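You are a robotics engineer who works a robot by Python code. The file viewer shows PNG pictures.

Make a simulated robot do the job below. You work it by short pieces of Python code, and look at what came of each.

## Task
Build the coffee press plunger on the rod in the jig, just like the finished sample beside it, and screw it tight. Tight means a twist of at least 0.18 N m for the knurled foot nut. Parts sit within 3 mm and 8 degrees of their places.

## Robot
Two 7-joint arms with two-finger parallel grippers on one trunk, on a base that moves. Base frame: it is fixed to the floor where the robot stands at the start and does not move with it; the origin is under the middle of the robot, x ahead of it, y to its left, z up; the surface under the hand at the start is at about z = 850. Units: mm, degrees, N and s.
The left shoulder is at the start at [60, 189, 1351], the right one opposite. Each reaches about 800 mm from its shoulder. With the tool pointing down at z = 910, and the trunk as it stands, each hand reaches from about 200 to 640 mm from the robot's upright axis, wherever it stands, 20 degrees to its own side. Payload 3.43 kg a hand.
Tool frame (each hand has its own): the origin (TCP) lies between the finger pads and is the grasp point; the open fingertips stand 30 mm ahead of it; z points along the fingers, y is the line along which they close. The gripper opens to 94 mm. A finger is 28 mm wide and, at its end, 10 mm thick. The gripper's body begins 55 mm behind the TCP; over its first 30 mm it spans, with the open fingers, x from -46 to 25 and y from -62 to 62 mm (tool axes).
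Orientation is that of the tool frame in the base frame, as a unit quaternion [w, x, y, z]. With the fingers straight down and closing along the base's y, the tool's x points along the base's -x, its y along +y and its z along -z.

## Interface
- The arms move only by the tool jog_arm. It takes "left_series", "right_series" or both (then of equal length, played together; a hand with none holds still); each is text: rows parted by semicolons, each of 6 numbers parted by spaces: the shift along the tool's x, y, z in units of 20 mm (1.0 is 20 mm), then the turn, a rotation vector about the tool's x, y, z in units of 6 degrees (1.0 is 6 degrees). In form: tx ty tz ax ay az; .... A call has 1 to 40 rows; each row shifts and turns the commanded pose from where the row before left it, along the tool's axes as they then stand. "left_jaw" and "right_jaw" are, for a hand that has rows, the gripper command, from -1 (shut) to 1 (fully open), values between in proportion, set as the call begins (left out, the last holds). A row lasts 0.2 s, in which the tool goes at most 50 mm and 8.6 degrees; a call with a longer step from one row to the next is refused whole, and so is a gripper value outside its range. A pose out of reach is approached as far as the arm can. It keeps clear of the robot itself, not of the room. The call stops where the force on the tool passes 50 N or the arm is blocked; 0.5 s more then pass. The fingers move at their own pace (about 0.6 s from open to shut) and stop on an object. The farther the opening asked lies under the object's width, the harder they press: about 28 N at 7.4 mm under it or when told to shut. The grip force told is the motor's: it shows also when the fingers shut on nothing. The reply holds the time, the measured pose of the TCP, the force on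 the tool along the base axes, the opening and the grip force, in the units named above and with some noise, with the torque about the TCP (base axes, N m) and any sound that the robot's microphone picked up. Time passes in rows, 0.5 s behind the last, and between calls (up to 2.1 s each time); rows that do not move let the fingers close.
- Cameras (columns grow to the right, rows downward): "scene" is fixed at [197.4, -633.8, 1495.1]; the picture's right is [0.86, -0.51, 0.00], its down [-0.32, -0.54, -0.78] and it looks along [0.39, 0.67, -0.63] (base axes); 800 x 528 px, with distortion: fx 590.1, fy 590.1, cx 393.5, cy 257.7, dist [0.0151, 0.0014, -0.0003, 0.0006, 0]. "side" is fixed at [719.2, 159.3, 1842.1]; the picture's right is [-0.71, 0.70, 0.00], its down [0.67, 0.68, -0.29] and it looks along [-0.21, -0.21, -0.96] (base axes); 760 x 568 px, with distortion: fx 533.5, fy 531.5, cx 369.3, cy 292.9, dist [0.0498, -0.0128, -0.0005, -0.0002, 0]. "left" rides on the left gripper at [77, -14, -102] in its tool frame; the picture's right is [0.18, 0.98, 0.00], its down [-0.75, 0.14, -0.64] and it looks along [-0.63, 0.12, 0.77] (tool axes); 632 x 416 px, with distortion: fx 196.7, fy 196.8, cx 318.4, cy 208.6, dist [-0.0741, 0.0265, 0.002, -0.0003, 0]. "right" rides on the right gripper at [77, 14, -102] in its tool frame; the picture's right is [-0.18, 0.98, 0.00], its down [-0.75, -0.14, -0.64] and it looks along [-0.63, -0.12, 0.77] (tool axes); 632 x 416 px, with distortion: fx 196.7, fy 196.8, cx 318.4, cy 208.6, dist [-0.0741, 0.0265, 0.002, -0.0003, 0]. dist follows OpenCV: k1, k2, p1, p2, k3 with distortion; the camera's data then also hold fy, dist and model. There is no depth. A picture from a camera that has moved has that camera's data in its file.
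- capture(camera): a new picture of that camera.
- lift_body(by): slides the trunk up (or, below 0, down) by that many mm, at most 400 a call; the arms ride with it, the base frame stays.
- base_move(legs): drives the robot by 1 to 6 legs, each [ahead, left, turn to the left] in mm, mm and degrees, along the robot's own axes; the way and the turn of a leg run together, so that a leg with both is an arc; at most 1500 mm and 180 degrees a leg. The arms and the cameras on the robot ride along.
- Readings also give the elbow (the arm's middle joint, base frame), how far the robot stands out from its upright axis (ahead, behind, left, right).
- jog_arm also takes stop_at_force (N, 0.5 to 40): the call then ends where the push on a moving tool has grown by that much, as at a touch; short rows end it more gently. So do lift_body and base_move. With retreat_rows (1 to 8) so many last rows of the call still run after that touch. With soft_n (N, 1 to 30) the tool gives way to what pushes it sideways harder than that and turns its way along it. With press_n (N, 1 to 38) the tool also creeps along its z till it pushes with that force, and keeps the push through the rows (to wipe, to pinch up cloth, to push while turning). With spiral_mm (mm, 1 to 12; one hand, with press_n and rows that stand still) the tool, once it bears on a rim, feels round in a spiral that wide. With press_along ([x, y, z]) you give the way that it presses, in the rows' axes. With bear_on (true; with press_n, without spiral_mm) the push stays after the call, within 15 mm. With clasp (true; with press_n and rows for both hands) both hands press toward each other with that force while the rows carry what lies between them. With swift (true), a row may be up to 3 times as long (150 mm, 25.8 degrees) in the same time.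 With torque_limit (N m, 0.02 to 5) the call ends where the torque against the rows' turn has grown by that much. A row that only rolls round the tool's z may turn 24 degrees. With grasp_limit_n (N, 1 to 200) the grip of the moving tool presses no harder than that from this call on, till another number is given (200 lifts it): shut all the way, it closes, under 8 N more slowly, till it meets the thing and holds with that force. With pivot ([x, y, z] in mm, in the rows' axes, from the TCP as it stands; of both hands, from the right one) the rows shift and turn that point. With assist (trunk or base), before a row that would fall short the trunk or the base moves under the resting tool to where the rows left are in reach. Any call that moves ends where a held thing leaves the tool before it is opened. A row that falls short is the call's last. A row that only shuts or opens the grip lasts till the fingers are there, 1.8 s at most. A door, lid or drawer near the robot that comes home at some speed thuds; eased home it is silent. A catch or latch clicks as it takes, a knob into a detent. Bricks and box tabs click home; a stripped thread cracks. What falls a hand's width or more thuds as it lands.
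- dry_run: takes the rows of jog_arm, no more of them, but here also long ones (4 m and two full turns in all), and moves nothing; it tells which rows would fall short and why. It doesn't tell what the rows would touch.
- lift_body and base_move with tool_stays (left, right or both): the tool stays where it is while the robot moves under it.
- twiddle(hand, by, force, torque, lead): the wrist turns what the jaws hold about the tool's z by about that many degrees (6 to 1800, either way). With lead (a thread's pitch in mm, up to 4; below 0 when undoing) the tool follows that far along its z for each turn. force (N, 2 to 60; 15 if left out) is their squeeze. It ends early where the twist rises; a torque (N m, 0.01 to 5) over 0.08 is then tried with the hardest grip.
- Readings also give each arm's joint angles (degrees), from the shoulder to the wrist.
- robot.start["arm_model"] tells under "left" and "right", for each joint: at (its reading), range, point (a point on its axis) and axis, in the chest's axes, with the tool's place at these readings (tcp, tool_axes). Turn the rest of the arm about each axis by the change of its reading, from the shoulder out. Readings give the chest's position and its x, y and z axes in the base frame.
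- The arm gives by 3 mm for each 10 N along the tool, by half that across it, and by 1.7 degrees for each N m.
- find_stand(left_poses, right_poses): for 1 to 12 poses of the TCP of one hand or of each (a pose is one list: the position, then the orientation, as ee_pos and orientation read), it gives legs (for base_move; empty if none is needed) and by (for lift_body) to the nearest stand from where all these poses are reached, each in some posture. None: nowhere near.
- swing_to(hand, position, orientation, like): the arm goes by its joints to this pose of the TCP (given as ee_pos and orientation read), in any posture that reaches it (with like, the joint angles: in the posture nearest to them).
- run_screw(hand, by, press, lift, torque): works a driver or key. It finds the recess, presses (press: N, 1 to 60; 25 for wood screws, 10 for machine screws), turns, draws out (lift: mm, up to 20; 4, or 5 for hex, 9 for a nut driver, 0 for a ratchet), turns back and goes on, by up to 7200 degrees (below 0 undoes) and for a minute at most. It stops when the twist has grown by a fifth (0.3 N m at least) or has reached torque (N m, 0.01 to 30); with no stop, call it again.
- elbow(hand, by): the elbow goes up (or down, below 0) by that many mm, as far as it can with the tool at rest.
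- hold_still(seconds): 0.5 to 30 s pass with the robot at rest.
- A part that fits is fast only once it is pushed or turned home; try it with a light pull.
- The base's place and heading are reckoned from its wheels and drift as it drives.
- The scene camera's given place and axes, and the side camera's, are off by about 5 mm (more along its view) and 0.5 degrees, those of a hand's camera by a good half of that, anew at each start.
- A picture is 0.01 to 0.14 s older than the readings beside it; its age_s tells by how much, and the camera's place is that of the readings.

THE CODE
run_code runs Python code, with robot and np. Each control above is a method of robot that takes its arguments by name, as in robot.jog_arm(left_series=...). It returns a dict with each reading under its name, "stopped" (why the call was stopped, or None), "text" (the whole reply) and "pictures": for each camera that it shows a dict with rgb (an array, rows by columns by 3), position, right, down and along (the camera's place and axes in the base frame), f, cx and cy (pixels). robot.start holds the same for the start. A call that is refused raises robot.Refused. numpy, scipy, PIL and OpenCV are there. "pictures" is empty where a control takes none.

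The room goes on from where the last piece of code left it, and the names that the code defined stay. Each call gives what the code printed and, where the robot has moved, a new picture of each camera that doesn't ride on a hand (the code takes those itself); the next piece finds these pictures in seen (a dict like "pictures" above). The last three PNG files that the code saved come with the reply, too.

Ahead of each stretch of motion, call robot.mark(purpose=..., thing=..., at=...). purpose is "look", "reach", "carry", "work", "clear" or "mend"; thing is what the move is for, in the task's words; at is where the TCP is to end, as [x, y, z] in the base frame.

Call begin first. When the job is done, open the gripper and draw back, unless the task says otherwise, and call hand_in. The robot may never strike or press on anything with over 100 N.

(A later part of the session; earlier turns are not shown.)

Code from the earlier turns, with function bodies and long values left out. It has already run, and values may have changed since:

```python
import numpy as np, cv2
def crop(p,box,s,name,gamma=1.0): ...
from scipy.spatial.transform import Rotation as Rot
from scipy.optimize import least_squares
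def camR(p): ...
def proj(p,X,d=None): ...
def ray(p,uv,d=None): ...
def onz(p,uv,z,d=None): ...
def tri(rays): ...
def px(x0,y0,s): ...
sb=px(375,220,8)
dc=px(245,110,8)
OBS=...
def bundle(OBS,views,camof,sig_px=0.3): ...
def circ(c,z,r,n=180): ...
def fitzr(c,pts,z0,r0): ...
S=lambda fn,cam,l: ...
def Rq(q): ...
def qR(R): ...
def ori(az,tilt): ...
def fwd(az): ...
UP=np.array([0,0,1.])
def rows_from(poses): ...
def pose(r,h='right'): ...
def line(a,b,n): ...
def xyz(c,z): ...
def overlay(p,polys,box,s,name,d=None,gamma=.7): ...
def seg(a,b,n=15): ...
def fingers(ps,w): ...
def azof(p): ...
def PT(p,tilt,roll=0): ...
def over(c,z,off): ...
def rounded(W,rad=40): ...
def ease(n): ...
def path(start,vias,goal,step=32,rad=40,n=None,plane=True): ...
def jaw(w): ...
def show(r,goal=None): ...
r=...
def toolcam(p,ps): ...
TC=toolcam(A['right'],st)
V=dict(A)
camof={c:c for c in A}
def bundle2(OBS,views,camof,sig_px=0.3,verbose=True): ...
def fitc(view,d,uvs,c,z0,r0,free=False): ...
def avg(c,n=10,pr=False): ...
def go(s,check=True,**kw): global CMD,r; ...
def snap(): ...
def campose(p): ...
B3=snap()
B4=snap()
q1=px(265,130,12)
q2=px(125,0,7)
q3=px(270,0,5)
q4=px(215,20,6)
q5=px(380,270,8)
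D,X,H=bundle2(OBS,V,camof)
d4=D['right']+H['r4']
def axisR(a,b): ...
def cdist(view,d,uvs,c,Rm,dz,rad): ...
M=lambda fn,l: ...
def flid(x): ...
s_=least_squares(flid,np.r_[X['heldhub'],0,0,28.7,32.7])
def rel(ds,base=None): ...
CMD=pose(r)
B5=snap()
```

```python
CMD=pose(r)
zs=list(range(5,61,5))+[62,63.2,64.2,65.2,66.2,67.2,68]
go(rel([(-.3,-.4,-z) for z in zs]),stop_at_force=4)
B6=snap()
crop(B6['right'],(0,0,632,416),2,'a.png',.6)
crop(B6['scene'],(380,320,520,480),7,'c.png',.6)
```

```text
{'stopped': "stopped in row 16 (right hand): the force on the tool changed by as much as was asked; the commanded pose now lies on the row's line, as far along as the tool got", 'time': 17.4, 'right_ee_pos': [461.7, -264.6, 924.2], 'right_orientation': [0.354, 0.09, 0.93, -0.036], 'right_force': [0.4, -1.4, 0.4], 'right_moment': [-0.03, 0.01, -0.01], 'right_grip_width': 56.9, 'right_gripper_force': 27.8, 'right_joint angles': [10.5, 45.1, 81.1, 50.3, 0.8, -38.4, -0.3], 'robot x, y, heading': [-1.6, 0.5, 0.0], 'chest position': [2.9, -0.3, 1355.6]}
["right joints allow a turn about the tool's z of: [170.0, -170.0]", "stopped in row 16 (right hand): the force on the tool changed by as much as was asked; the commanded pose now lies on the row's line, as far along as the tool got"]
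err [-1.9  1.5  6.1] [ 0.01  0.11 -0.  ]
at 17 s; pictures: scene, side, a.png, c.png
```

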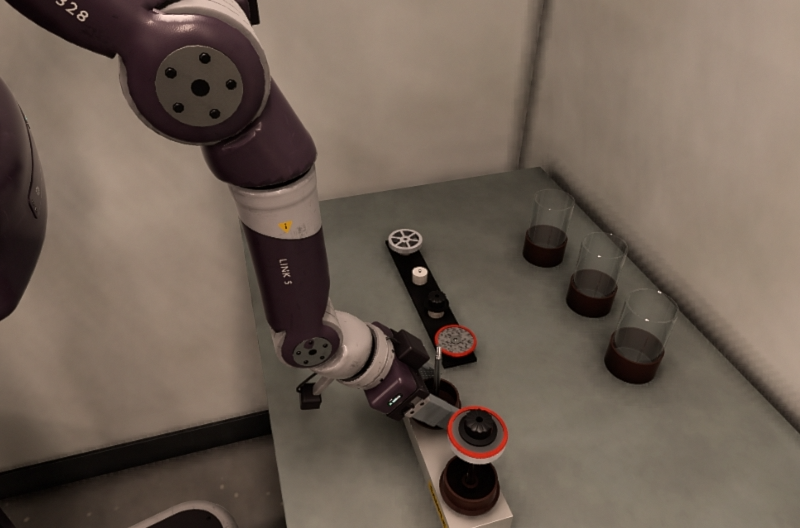

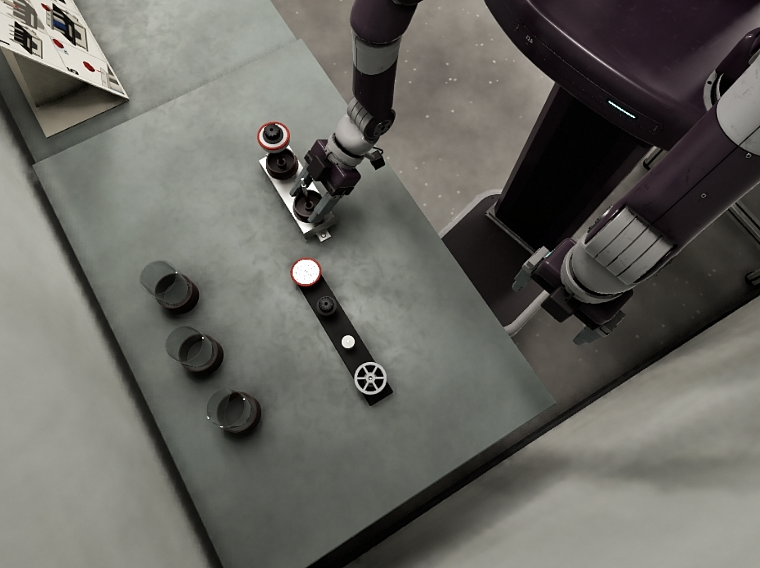

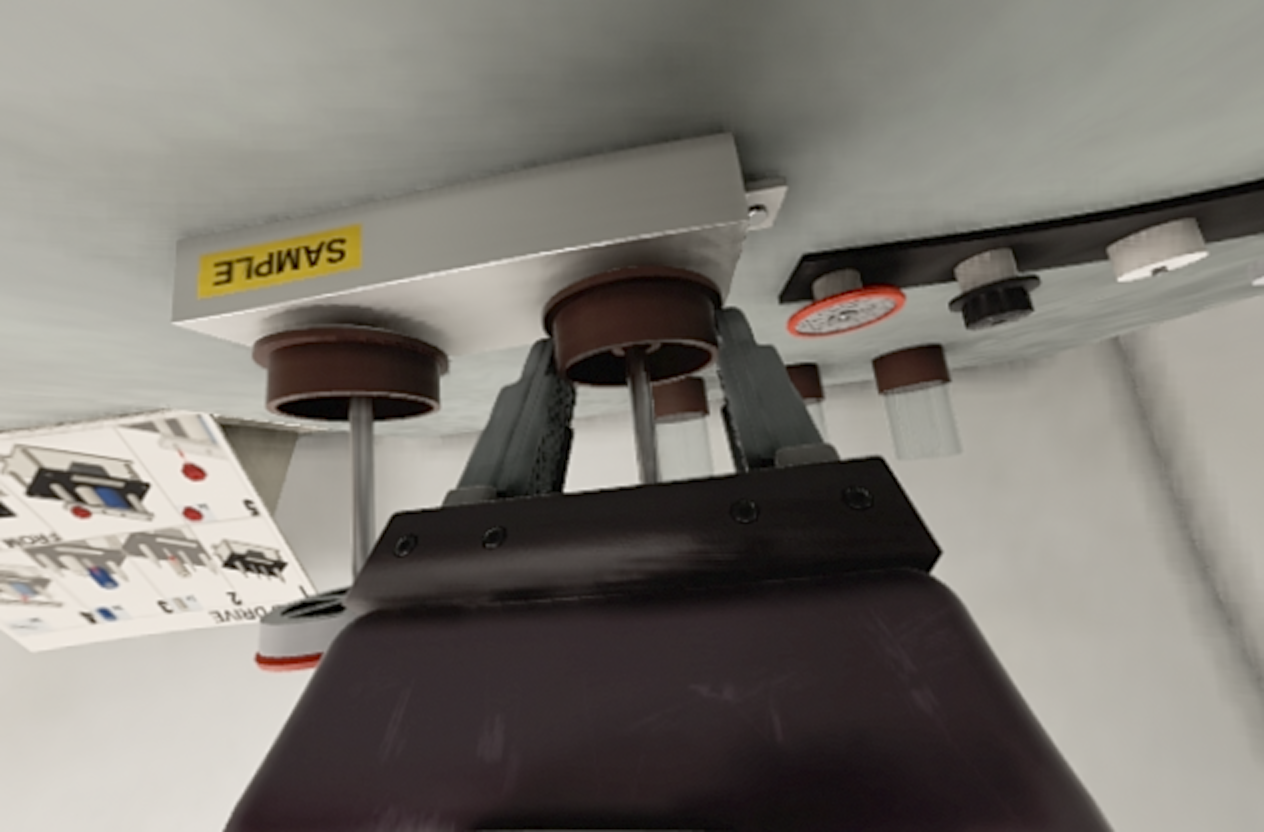

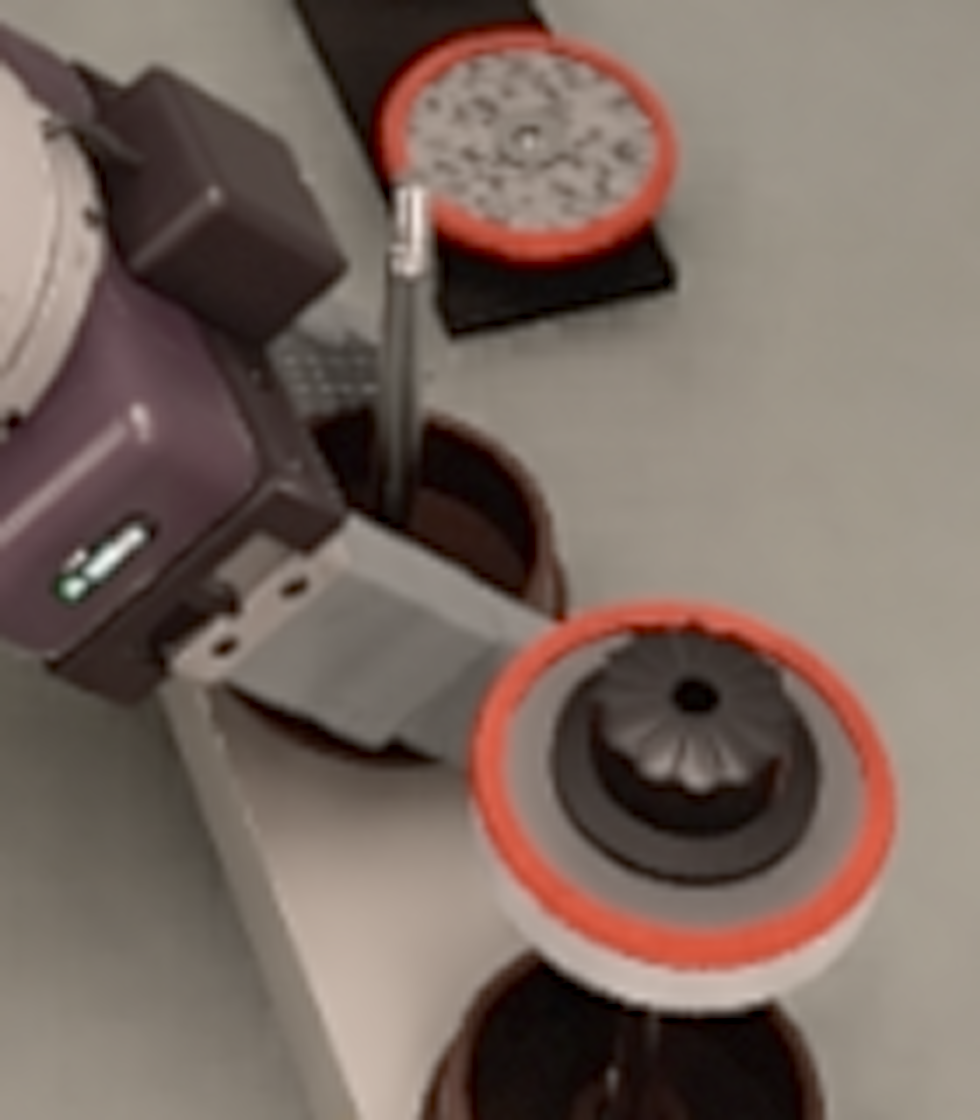

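```python
Z=avg('right',30)
crop(Z,(120,285,185,340),16,'a.png',.5)
crop(B3['right'],(370,125,450,185),14,'b.png',.8)
crop(Z,(380,115,530,175),9,'c.png',.6)
```

```text
at 17 s; pictures: a.png, b.png, c.png
```

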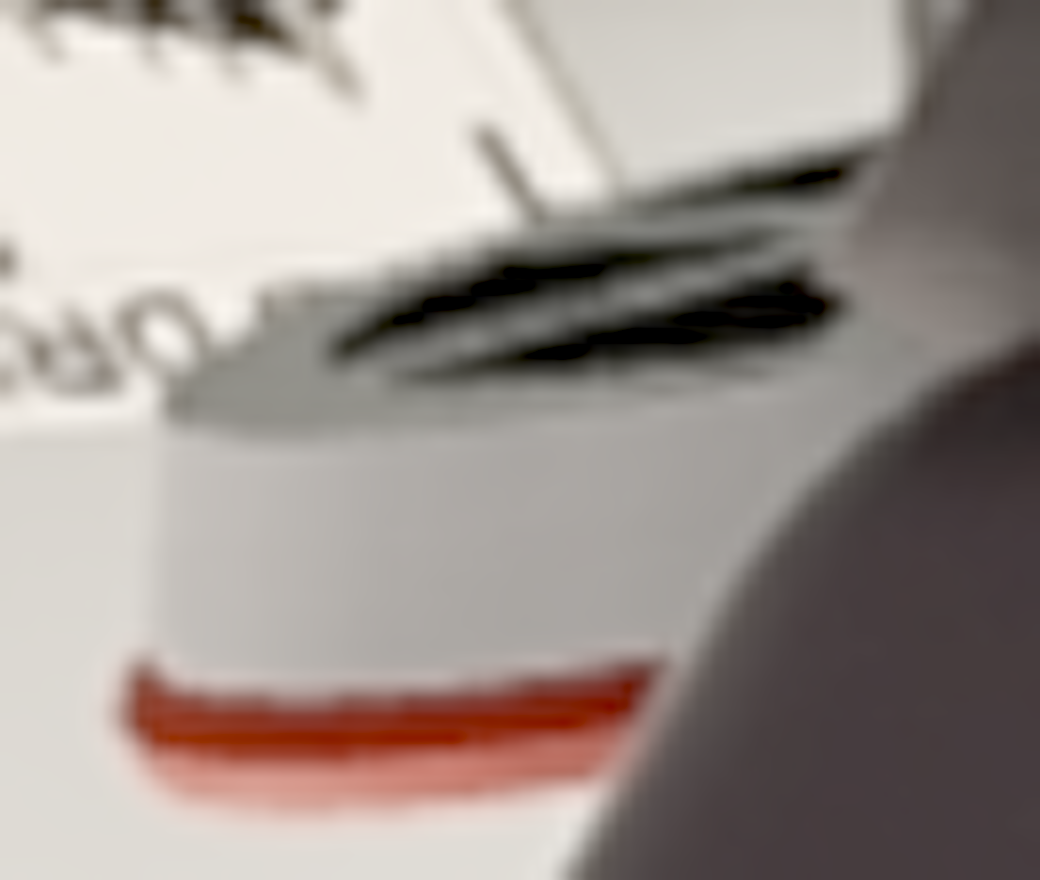

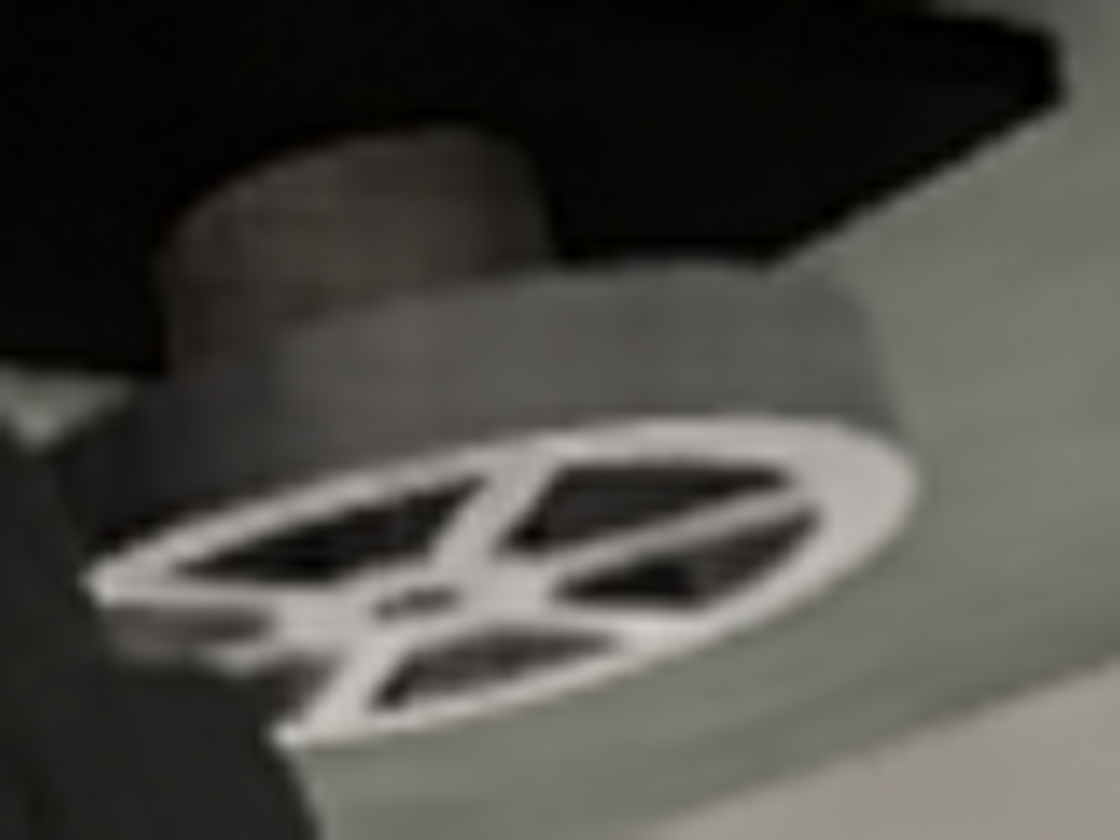

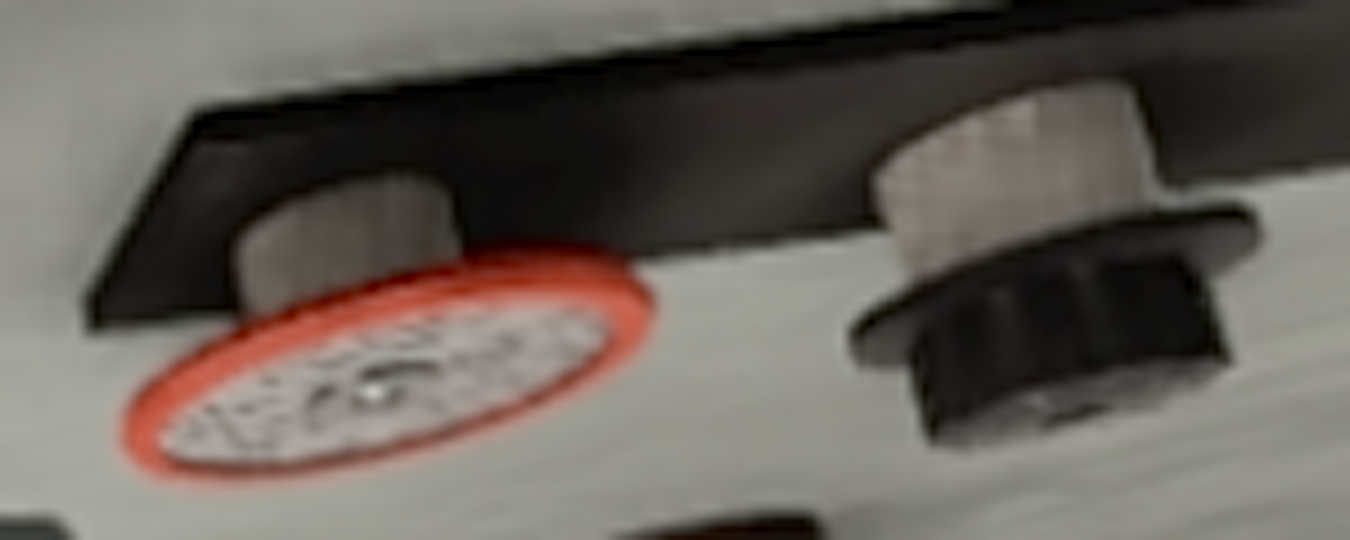

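```python
CMD=pose(r); TS=30
g=PT(over(X['spoke'],928,10),TS)
s=path(CMD,[CMD[0]+[-12,2,135],g[0]+[-25,-50,45]],g,step=38,rad=32)
s=[s[0],s[0],s[0]]+s[1:]
print([q[0].round().tolist() for q in s])
gg=PT(over(X['spoke'],894,10),TS)
t=robot.dry_run(right_series=rows_from(s+line(g,gg,2)))['text']; print(t)
if t.startswith('every'):
    robot.mark(purpose='clear',thing='plunger lid',at=CMD[0].round(1).tolist())
    go([CMD,CMD],check=False,right_jaw=jaw(76))
    robot.mark(purpose='reach',thing='spoked plate',at=gg[0].round(1).tolist())
    go(s[2:])
    B7=snap(); Sx=X['spoke']
    overlay(B7['right'],[circ(Sx,881.3,29.2,60),[Sx]]+fingers(campose(B7['right']),76.2),(215,50,425,250),6,'a.png',D['right'],.6)
    overlay(B7['scene'],[circ(X['tip'],906.3,29,60),circ(X['slidhub'],906.3,29,60)],(390,330,520,500),7,'c.png',D['scene'],.6)
```

```text
[[462.0, -265.0, 924.0], [462.0, -265.0, 924.0], [462.0, -265.0, 924.0], [461.0, -264.0, 932.0], [460.0, -264.0, 947.0], [458.0, -264.0, 968.0], [455.0, -264.0, 997.0], [452.0, -263.0, 1032.0], [461.0, -241.0, 1052.0], [477.0, -211.0, 1042.0], [493.0, -181.0, 1033.0], [509.0, -151.0, 1023.0], [525.0, -121.0, 1013.0], [541.0, -91.0, 1003.0], [557.0, -61.0, 993.0], [573.0, -31.0, 983.0], [589.0, -2.0, 971.0], [600.0, 20.0, 956.0], [608.0, 35.0, 942.0], [613.0, 46.0, 933.0], [615.0, 51.0, 928.0]]
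every row is in reach
{'stopped': None, 'time': 18.0, 'right_ee_pos': [461.6, -265.3, 922.9], 'right_orientation': [0.358, 0.091, 0.929, -0.034], 'right_force': [0.4, -0.3, -0.5], 'right_mean force': [-0.18, -0.34, 0.26], 'right_moment': [0.01, 0.01, 0.01], 'right_grip_width': 75.9, 'right_gripper_force': 0.0, 'right_joint angles': [10.7, 45.3, 81.2, 50.2, 0.3, -38.9, 0.3], 'robot x, y, heading': [-1.6, 0.5, 0.0], 'chest position': [2.9, 0.1, 1355.6]}
["right joints allow a turn about the tool's z of: [170.0, -170.0]"]
err [-0.1 -0.7 -1.3] [ 0.21 -0.49 -0.02]
{'stopped': None, 'time': 22.6, 'right_ee_pos': [616.9, 48.2, 930.3], 'right_orientation': [0.256, -0.194, 0.945, 0.051], 'right_force': [0.2, 1.2, -0.1], 'right_moment': [0.0, -0.01, 0.03], 'right_grip_width': 75.9, 'right_gripper_force': 0.1, 'right_joint angles': [-23.2, 83.9, 22.8, 33.4, -0.7, 9.2, 0.6], 'robot x, y, heading': [-1.6, 0.5, 0.0], 'chest position': [3.7, -0.1, 1354.5]}
["right joints allow a turn about the tool's z of: [170.0, -170.0]"]
err [ 1.42 -2.79  2.3 ] [-0.04 -0.32 -0.18]
at 23 s; pictures: scene, side, a.png, c.png
```

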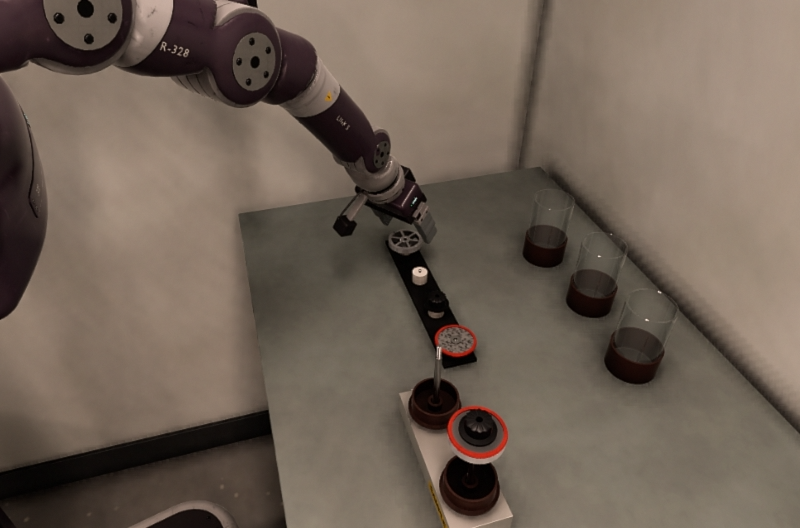

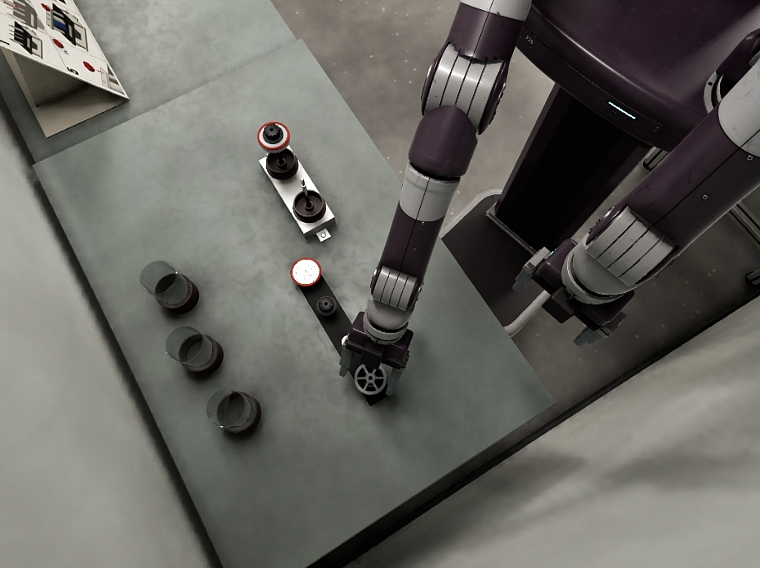

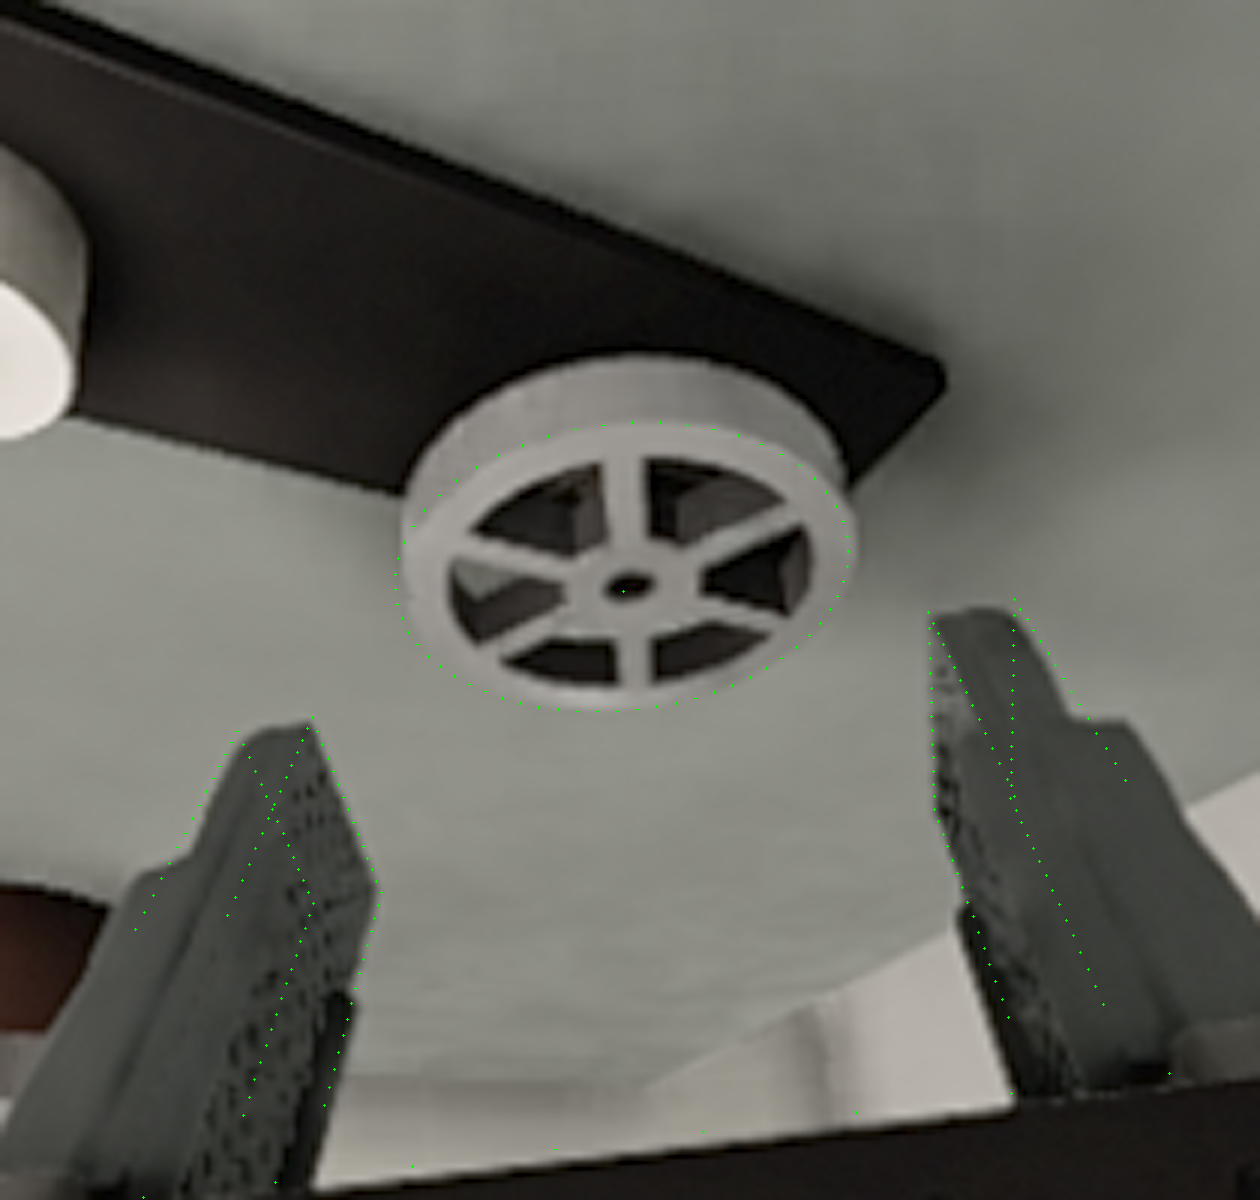

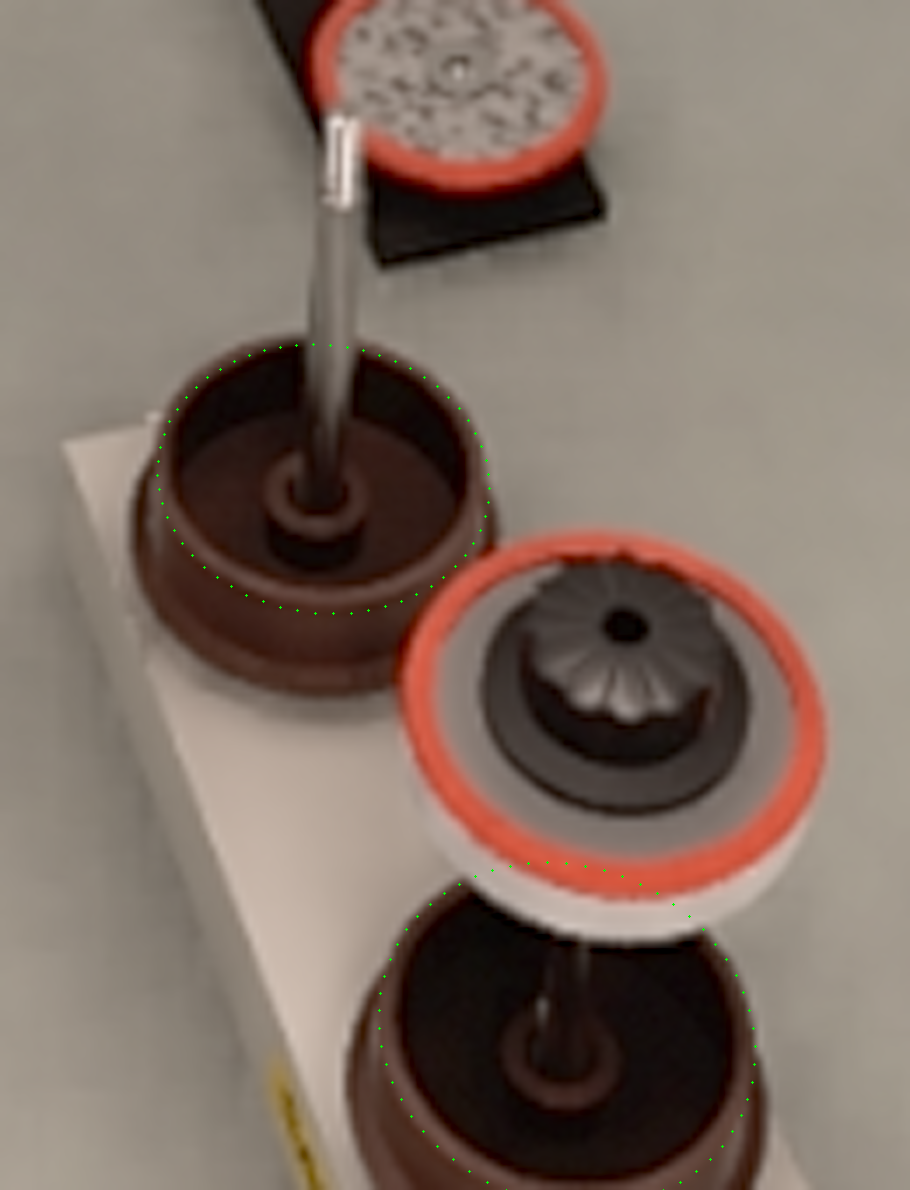

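```python
def viewat(p,ps):
    q=dict(p); q['position']=ps[0]+ps[1]@TC['position']
    for k in('right','down','along'): q[k]=ps[1]@TC[k]
    return q
h=px(215,50,6)
CMD=pose(r)
c1=onz(viewat(B7['right'],CMD),h(629,586),881.3,D['right']); c2=onz(B7['right'],h(629,586),881.3,D['right']); print(c1,c2,X['spoke'],campose(B7['right'])[0])
c=(c1+c2+X['spoke'])/3
g=PT(over(c,894.5,10),TS)
go(path(CMD,[g[0]+16*UP],g,n=5))
B8=snap()
overlay(B8['right'],[circ(c,881.3,29.2,60),[c]]+fingers(campose(B8['right']),76.2)+[seg((0,0,0),(0,0,30))@campose(B8['right'])[1].T+campose(B8['right'])[0]],(215,90,425,250),6,'a.png',D['right'],.6)
```

```text
[624.79809671  54.37829692 881.3       ] [623.47623786  55.48137695 881.3       ] [624.6660176   54.95664064 881.1858407 ] [617.00907941  49.72577444 929.07572621]
{'stopped': None, 'time': 24.0, 'right_ee_pos': [616.8, 51.7, 894.4], 'right_orientation': [0.254, -0.194, 0.946, 0.054], 'right_force': [-0.3, -0.4, -0.5], 'right_moment': [-0.01, 0.0, 0.03], 'right_grip_width': 75.9, 'right_gripper_force': 0.1, 'right_joint angles': [-23.5, 95.9, 15.4, 26.1, 0.3, 12.4, 0.0], 'robot x, y, heading': [-1.6, 0.5, 0.0], 'chest position': [3.7, -0.1, 1354.5]}
["right joints allow a turn about the tool's z of: [170.0, -170.0]"]
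err [ 1.67  0.72 -0.1 ] [ 0.23 -0.01 -0.12]
at 24 s; pictures: scene, side, a.png
```

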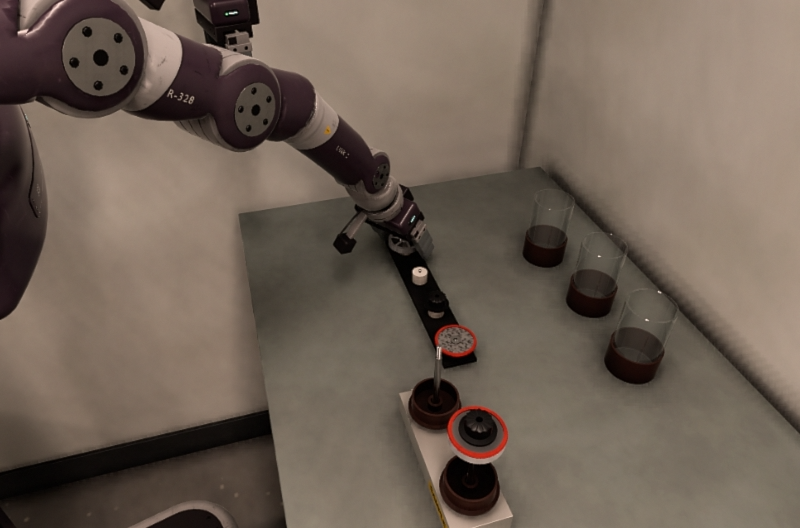

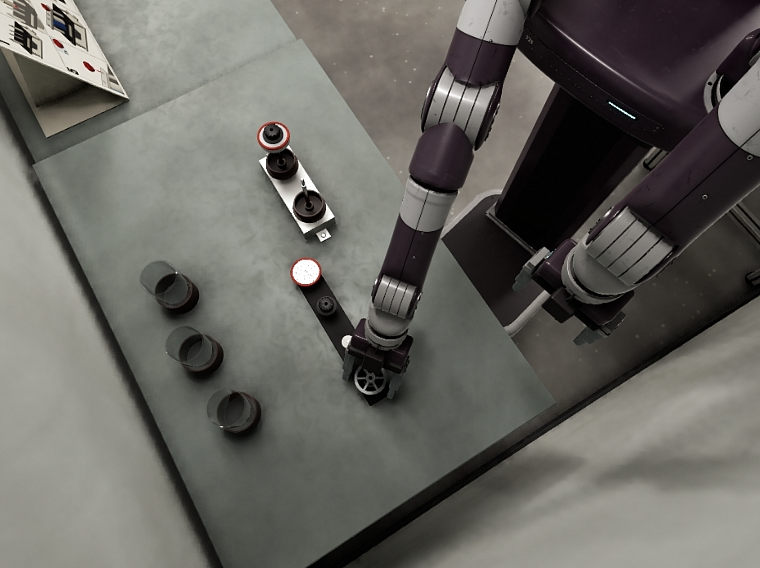

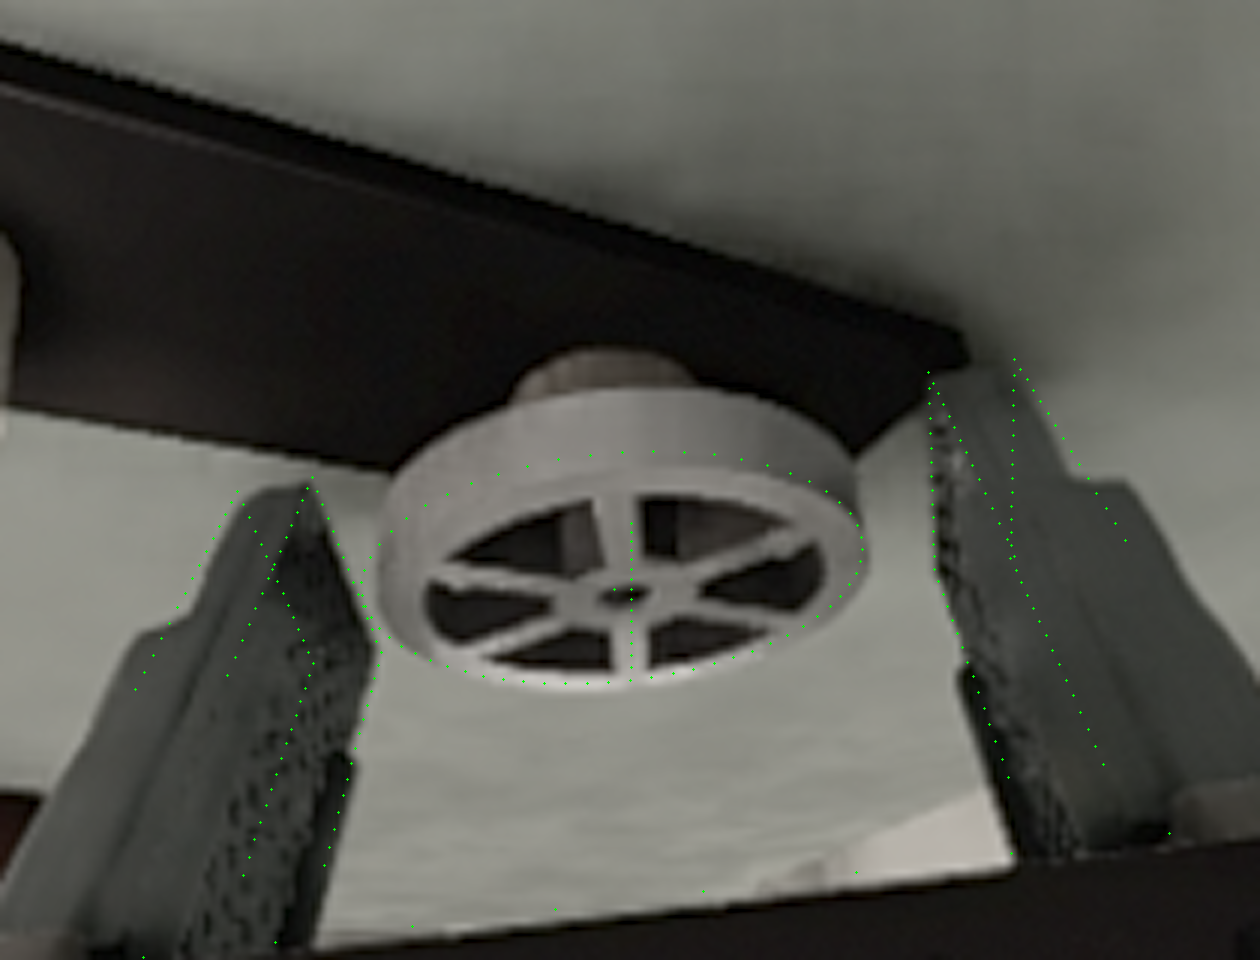

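```python
CMD=pose(r)
go([CMD,CMD],check=False,right_jaw=-1)
B9=snap()
assert 54<r['right_grip_width']<61
CMD=pose(r)
g=PT(over(X['tip'],1027,9),TS)
robot.mark(purpose='carry',thing='spoked plate',at=over(X['tip'],999,9).round(1).tolist())
s=path(CMD,[CMD[0]+50*UP,g[0]+[28,55,20],g[0]+18*UP],g,step=36,rad=40)
print(len(s),[q[0].round().tolist() for q in s])
go(s)
B10=snap(); print(campose(B10['right'])[0])
overlay(B10['right'],[seg(X['tip'],X['rodbase'],30)],(215,20,425,220),6,'a.png',D['right'],.6)
crop(B10['side'],(265,130,335,225),12,'b.png',.8)
crop(B10['scene'],(380,270,500,430),8,'c.png',.8)
```

```text
{'stopped': None, 'time': 24.9, 'right_ee_pos': [617.1, 51.6, 894.2], 'right_orientation': [0.252, -0.195, 0.946, 0.054], 'right_force': [-1.1, 0.6, 1.5], 'right_mean force': [-0.23, 0.1, 0.07], 'right_moment': [-0.03, 0.0, 0.01], 'right_grip_width': 56.9, 'right_gripper_force': 28.4, 'right_joint angles': [-23.5, 96.3, 15.0, 25.9, 0.2, 12.8, 0.1], 'robot x, y, heading': [-1.6, 0.5, 0.0], 'chest position': [3.5, -0.1, 1354.5]}
["right joints allow a turn about the tool's z of: [170.0, -170.0]"]
err [ 0.3 -0.1 -0.2] [-0.07  0.21  0.12]
17 [[617.0, 52.0, 894.0], [617.0, 52.0, 902.0], [617.0, 52.0, 918.0], [614.0, 45.0, 939.0], [603.0, 22.0, 955.0], [590.0, -7.0, 967.0], [576.0, -36.0, 978.0], [562.0, -65.0, 989.0], [549.0, -94.0, 1001.0], [535.0, -123.0, 1012.0], [521.0, -152.0, 1023.0], [508.0, -181.0, 1035.0], [493.0, -210.0, 1043.0], [480.0, -237.0, 1046.0], [469.0, -258.0, 1044.0], [465.0, -267.0, 1035.0], [465.0, -267.0, 1027.0]]
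{'stopped': None, 'time': 29.2, 'right_ee_pos': [460.0, -265.1, 1026.2], 'right_orientation': [0.259, 0.094, 0.961, -0.023], 'right_force': [0.6, 0.1, 0.5], 'right_moment': [-0.02, -0.02, 0.0], 'right_grip_width': 56.9, 'right_gripper_force': 28.5, 'right_joint angles': [11.0, 28.1, 59.0, 85.8, -0.4, -23.2, 0.5], 'robot x, y, heading': [-1.6, 0.5, 0.0], 'chest position': [2.0, -0.6, 1356.3]}
["right joints allow a turn about the tool's z of: [170.0, -170.0]"]
err [-4.55  2.28 -0.8 ] [ 0.22 -0.19 -0.02]
[ 459.98890754 -266.52600197 1026.60075198]
at 29 s; pictures: scene, side, a.png, b.png, c.png
```

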